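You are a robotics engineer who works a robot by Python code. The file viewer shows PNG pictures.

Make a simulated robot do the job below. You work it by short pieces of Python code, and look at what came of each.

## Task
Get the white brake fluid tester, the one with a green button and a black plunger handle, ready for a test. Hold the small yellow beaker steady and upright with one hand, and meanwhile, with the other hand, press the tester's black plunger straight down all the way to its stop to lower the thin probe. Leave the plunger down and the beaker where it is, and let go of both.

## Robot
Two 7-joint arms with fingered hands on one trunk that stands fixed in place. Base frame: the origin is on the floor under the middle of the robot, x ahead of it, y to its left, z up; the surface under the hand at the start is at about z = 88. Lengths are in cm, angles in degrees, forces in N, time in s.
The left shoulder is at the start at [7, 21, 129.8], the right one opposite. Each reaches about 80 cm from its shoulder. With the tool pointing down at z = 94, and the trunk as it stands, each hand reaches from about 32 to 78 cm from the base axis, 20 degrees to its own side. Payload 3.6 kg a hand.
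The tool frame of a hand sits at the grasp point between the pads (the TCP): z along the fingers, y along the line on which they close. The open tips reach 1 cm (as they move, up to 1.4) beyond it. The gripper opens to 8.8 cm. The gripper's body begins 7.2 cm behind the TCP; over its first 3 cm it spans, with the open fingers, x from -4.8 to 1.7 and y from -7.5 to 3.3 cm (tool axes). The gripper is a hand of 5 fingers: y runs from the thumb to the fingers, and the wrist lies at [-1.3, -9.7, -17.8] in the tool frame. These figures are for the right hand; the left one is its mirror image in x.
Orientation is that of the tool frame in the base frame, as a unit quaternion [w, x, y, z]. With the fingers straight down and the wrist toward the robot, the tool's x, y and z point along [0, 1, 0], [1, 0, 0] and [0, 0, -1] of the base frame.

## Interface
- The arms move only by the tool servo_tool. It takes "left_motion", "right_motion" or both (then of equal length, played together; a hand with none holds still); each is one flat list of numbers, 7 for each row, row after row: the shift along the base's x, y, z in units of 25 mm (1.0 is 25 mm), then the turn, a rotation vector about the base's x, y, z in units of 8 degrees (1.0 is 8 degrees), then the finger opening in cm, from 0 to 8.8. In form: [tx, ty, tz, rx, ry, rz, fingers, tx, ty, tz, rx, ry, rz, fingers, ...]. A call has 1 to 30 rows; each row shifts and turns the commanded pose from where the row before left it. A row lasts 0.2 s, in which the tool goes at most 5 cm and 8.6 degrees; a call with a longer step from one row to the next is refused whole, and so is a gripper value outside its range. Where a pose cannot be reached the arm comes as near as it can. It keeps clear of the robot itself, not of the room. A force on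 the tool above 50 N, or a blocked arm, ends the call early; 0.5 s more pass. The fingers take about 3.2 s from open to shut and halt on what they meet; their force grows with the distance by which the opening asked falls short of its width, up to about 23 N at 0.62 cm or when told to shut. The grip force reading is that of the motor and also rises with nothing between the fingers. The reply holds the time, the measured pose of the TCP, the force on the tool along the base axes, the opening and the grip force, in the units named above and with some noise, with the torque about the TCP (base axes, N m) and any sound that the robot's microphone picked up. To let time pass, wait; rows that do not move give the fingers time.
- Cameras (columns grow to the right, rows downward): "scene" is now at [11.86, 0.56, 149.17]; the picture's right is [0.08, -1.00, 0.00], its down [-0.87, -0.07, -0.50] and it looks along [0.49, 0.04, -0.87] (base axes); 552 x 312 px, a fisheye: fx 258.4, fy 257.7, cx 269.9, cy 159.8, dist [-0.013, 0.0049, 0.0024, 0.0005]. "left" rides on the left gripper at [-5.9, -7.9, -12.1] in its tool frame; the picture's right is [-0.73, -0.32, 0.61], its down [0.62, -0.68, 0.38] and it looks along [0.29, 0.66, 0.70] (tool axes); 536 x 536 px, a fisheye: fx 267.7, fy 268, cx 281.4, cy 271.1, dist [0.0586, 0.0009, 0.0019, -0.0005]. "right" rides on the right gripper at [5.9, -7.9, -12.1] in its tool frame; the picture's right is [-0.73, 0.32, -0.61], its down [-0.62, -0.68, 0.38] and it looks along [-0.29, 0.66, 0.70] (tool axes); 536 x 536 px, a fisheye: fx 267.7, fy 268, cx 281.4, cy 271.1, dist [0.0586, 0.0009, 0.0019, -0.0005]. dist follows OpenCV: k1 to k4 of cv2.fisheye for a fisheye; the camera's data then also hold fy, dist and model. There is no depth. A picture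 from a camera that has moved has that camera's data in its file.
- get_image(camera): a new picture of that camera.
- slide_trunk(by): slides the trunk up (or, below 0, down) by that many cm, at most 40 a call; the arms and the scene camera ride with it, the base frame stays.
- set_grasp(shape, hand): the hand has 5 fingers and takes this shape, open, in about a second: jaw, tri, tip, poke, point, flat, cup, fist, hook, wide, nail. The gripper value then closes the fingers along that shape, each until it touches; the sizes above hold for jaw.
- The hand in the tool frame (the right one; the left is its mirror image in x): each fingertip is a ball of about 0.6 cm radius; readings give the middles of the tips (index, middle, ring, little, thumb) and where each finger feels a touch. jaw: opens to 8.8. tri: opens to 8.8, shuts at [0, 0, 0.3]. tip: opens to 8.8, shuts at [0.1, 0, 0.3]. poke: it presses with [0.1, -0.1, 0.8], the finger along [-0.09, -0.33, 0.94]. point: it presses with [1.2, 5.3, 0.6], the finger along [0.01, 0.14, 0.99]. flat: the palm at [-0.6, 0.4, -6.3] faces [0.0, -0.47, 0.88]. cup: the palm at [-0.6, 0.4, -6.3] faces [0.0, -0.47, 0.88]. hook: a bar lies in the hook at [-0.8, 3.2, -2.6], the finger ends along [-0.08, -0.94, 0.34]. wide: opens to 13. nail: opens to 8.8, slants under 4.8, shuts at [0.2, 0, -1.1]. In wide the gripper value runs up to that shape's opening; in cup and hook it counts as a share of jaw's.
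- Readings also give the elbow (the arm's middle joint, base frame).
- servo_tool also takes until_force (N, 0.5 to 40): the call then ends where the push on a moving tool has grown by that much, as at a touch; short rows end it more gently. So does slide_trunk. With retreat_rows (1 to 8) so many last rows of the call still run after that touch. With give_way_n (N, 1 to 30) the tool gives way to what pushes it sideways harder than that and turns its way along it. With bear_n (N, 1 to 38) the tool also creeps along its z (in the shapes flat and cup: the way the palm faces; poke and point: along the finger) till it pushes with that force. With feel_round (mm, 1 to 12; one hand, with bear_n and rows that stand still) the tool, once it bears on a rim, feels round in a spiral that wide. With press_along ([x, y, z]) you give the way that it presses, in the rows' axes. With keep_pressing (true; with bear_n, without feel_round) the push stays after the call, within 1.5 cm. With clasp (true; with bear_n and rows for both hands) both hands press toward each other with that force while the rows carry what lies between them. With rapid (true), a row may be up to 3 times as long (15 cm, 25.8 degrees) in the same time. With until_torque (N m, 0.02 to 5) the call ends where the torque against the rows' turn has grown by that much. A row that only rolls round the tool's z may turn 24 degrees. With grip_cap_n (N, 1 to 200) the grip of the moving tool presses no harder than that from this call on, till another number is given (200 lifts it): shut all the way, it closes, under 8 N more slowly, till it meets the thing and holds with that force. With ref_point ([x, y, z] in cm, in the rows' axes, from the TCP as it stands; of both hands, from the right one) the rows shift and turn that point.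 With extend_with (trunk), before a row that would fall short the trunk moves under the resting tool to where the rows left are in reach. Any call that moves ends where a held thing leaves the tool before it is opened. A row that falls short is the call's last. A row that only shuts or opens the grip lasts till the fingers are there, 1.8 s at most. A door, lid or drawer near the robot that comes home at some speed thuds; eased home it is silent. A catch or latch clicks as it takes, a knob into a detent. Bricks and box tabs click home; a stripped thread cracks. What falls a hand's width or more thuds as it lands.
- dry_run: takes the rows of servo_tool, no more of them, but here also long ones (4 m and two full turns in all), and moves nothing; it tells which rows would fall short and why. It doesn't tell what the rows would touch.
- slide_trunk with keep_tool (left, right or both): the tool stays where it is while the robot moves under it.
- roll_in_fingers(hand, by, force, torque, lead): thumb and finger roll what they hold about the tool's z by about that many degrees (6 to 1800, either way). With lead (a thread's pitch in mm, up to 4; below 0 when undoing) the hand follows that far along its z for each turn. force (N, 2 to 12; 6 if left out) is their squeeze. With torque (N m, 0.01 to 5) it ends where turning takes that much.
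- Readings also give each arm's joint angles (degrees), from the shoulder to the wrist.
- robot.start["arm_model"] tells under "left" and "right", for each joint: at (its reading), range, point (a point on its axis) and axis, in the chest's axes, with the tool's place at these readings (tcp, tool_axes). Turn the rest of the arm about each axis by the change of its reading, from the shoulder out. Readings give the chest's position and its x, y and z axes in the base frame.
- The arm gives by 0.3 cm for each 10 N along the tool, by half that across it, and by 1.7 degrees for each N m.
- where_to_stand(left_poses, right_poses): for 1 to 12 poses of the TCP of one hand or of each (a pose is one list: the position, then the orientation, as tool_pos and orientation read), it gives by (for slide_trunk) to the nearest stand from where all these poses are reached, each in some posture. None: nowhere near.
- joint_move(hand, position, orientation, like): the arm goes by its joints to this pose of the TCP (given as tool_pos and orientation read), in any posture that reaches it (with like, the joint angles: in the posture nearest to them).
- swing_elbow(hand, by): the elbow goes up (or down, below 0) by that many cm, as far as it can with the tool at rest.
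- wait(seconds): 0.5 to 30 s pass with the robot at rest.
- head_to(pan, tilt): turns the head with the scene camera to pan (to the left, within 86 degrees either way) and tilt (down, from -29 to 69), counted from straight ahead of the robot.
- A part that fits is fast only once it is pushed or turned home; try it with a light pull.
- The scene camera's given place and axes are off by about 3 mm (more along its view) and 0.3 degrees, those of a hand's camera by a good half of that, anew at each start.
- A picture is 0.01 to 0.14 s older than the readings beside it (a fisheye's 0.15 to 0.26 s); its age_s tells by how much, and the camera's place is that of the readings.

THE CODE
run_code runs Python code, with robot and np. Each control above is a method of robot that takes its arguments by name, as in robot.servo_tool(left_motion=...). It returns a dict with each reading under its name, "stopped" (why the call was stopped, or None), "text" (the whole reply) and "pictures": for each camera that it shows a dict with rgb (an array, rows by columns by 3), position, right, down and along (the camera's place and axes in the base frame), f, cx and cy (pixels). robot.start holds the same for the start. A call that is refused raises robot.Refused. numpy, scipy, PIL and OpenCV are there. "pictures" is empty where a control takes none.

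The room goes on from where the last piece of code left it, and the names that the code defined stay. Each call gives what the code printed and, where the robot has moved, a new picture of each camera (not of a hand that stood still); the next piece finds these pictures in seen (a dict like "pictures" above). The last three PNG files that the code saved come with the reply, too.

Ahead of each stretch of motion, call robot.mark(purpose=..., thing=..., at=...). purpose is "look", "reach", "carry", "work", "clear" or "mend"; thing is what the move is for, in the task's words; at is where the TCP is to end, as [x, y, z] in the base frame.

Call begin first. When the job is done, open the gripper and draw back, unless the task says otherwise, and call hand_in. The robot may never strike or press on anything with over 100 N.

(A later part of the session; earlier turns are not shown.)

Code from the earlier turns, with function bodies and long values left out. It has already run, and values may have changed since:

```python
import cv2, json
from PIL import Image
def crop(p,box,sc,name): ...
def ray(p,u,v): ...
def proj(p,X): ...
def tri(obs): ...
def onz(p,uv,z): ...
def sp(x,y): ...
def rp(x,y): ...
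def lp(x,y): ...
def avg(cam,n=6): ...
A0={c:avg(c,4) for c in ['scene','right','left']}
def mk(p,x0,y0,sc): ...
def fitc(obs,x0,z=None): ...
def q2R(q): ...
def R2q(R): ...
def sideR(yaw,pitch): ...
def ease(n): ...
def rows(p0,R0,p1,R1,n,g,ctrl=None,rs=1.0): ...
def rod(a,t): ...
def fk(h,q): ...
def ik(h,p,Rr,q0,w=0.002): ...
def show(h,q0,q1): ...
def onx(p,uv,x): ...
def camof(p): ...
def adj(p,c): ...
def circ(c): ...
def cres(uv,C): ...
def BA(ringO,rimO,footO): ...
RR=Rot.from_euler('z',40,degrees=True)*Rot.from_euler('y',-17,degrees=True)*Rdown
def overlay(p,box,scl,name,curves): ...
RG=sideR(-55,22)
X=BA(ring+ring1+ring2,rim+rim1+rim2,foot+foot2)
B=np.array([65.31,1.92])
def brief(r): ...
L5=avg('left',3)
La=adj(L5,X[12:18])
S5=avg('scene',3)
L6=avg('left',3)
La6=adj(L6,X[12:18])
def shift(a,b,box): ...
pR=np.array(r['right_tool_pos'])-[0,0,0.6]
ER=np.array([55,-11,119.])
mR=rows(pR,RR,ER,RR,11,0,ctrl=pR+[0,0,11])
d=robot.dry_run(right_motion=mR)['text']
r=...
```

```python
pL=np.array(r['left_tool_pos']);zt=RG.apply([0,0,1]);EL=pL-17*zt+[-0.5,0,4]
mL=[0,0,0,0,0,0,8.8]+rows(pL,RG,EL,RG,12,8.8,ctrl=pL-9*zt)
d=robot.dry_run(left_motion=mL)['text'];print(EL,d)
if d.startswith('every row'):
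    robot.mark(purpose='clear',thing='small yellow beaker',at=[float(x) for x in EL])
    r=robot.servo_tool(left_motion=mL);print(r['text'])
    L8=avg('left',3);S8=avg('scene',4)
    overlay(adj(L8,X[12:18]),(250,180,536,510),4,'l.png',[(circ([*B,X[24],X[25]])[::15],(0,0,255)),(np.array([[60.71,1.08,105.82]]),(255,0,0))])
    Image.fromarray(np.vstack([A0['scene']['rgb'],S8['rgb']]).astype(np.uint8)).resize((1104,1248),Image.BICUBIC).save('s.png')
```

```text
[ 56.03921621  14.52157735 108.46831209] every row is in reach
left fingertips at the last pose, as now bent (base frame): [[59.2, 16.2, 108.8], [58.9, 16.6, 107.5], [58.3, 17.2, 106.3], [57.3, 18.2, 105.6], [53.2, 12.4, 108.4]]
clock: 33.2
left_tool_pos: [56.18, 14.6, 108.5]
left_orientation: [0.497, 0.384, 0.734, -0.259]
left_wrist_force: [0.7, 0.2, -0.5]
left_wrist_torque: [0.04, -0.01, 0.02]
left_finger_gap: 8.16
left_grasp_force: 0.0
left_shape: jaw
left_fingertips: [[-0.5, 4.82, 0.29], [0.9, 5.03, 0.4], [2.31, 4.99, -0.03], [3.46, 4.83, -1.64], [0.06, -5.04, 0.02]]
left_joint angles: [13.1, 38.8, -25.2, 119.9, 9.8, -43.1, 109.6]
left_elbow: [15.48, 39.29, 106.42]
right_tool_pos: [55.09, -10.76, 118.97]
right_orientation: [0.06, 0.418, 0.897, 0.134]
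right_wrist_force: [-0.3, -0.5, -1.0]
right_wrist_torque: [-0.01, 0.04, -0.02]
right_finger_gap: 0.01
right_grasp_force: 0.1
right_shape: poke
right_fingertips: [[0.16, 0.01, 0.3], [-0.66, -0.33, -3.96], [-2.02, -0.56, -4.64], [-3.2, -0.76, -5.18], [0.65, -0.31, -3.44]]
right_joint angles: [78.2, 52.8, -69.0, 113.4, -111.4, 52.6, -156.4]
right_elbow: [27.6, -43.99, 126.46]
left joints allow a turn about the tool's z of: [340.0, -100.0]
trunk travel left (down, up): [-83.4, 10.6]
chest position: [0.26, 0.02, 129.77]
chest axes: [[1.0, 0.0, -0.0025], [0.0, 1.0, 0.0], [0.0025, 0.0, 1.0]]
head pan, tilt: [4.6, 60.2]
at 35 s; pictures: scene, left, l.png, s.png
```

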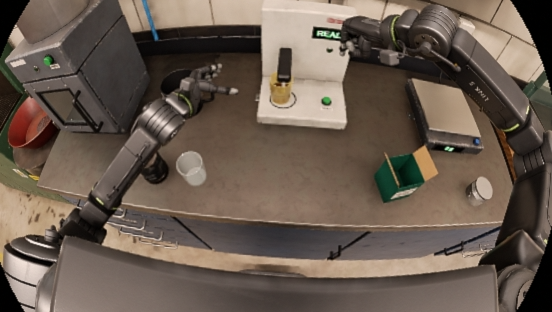

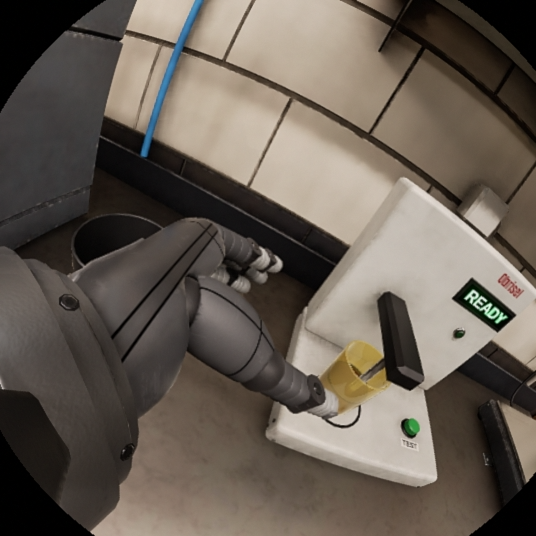

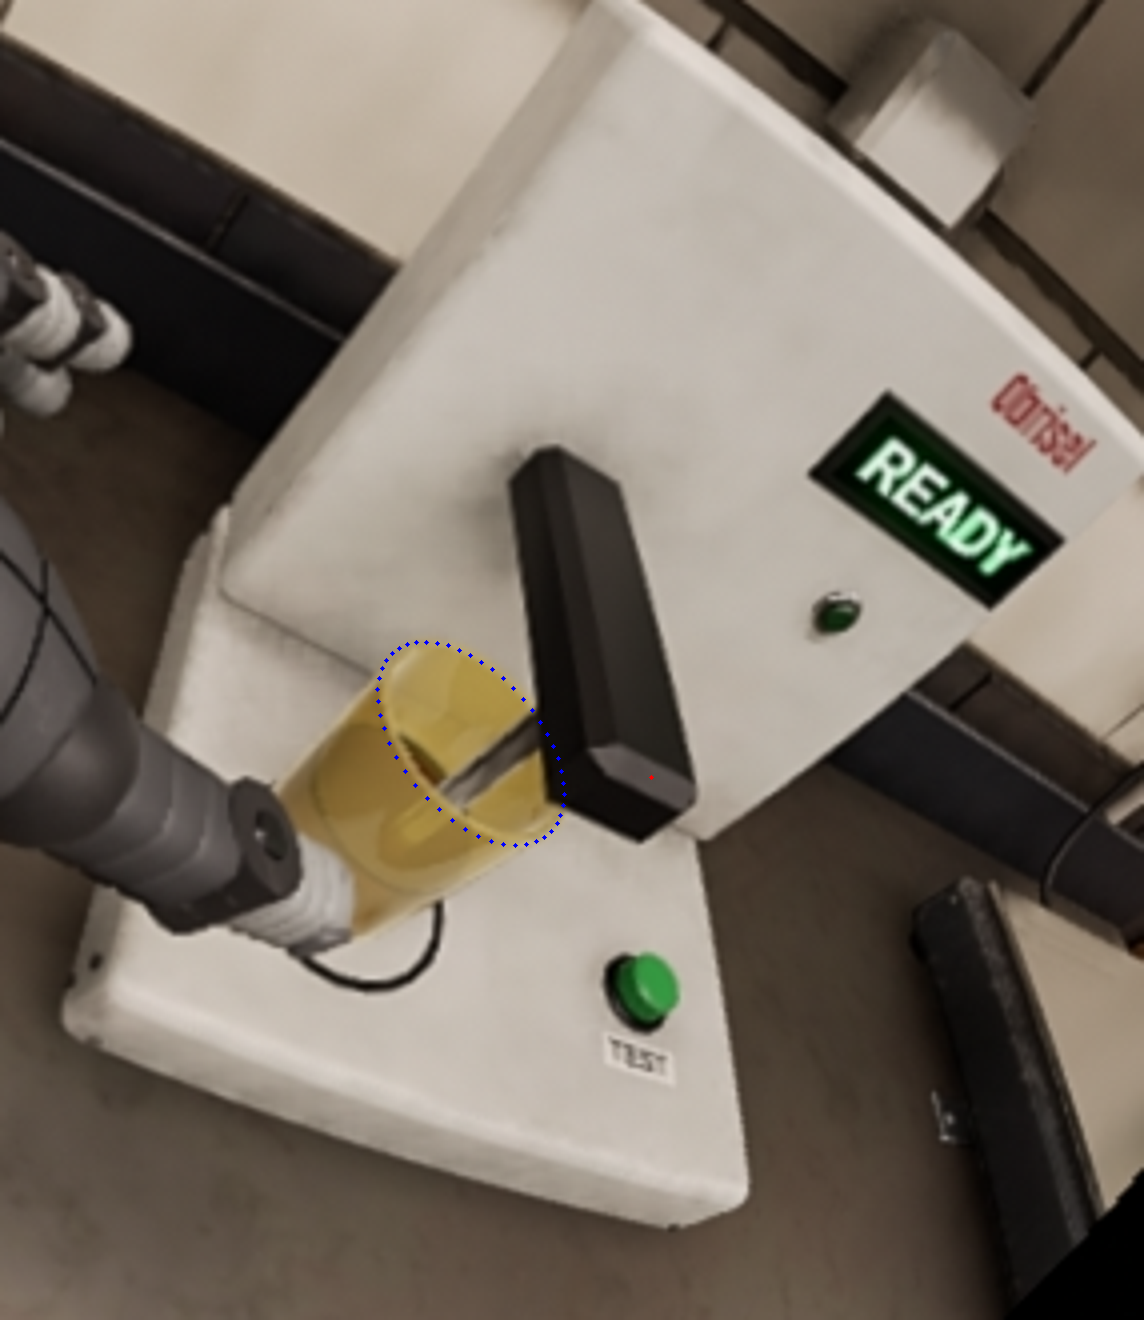

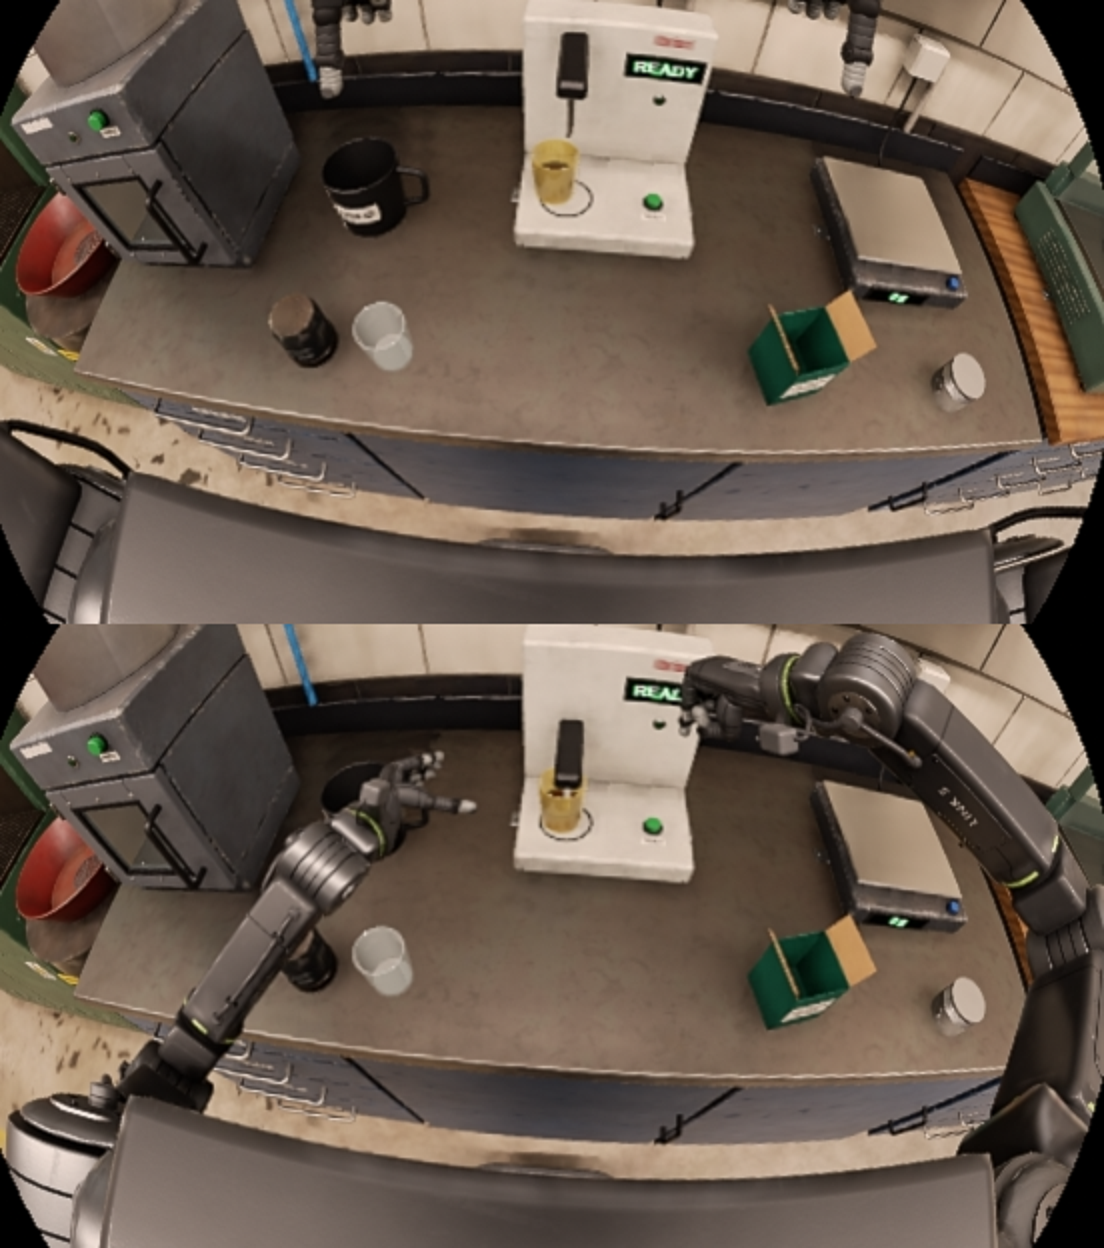

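Request:
hand_in()

```text
Handed in.
```

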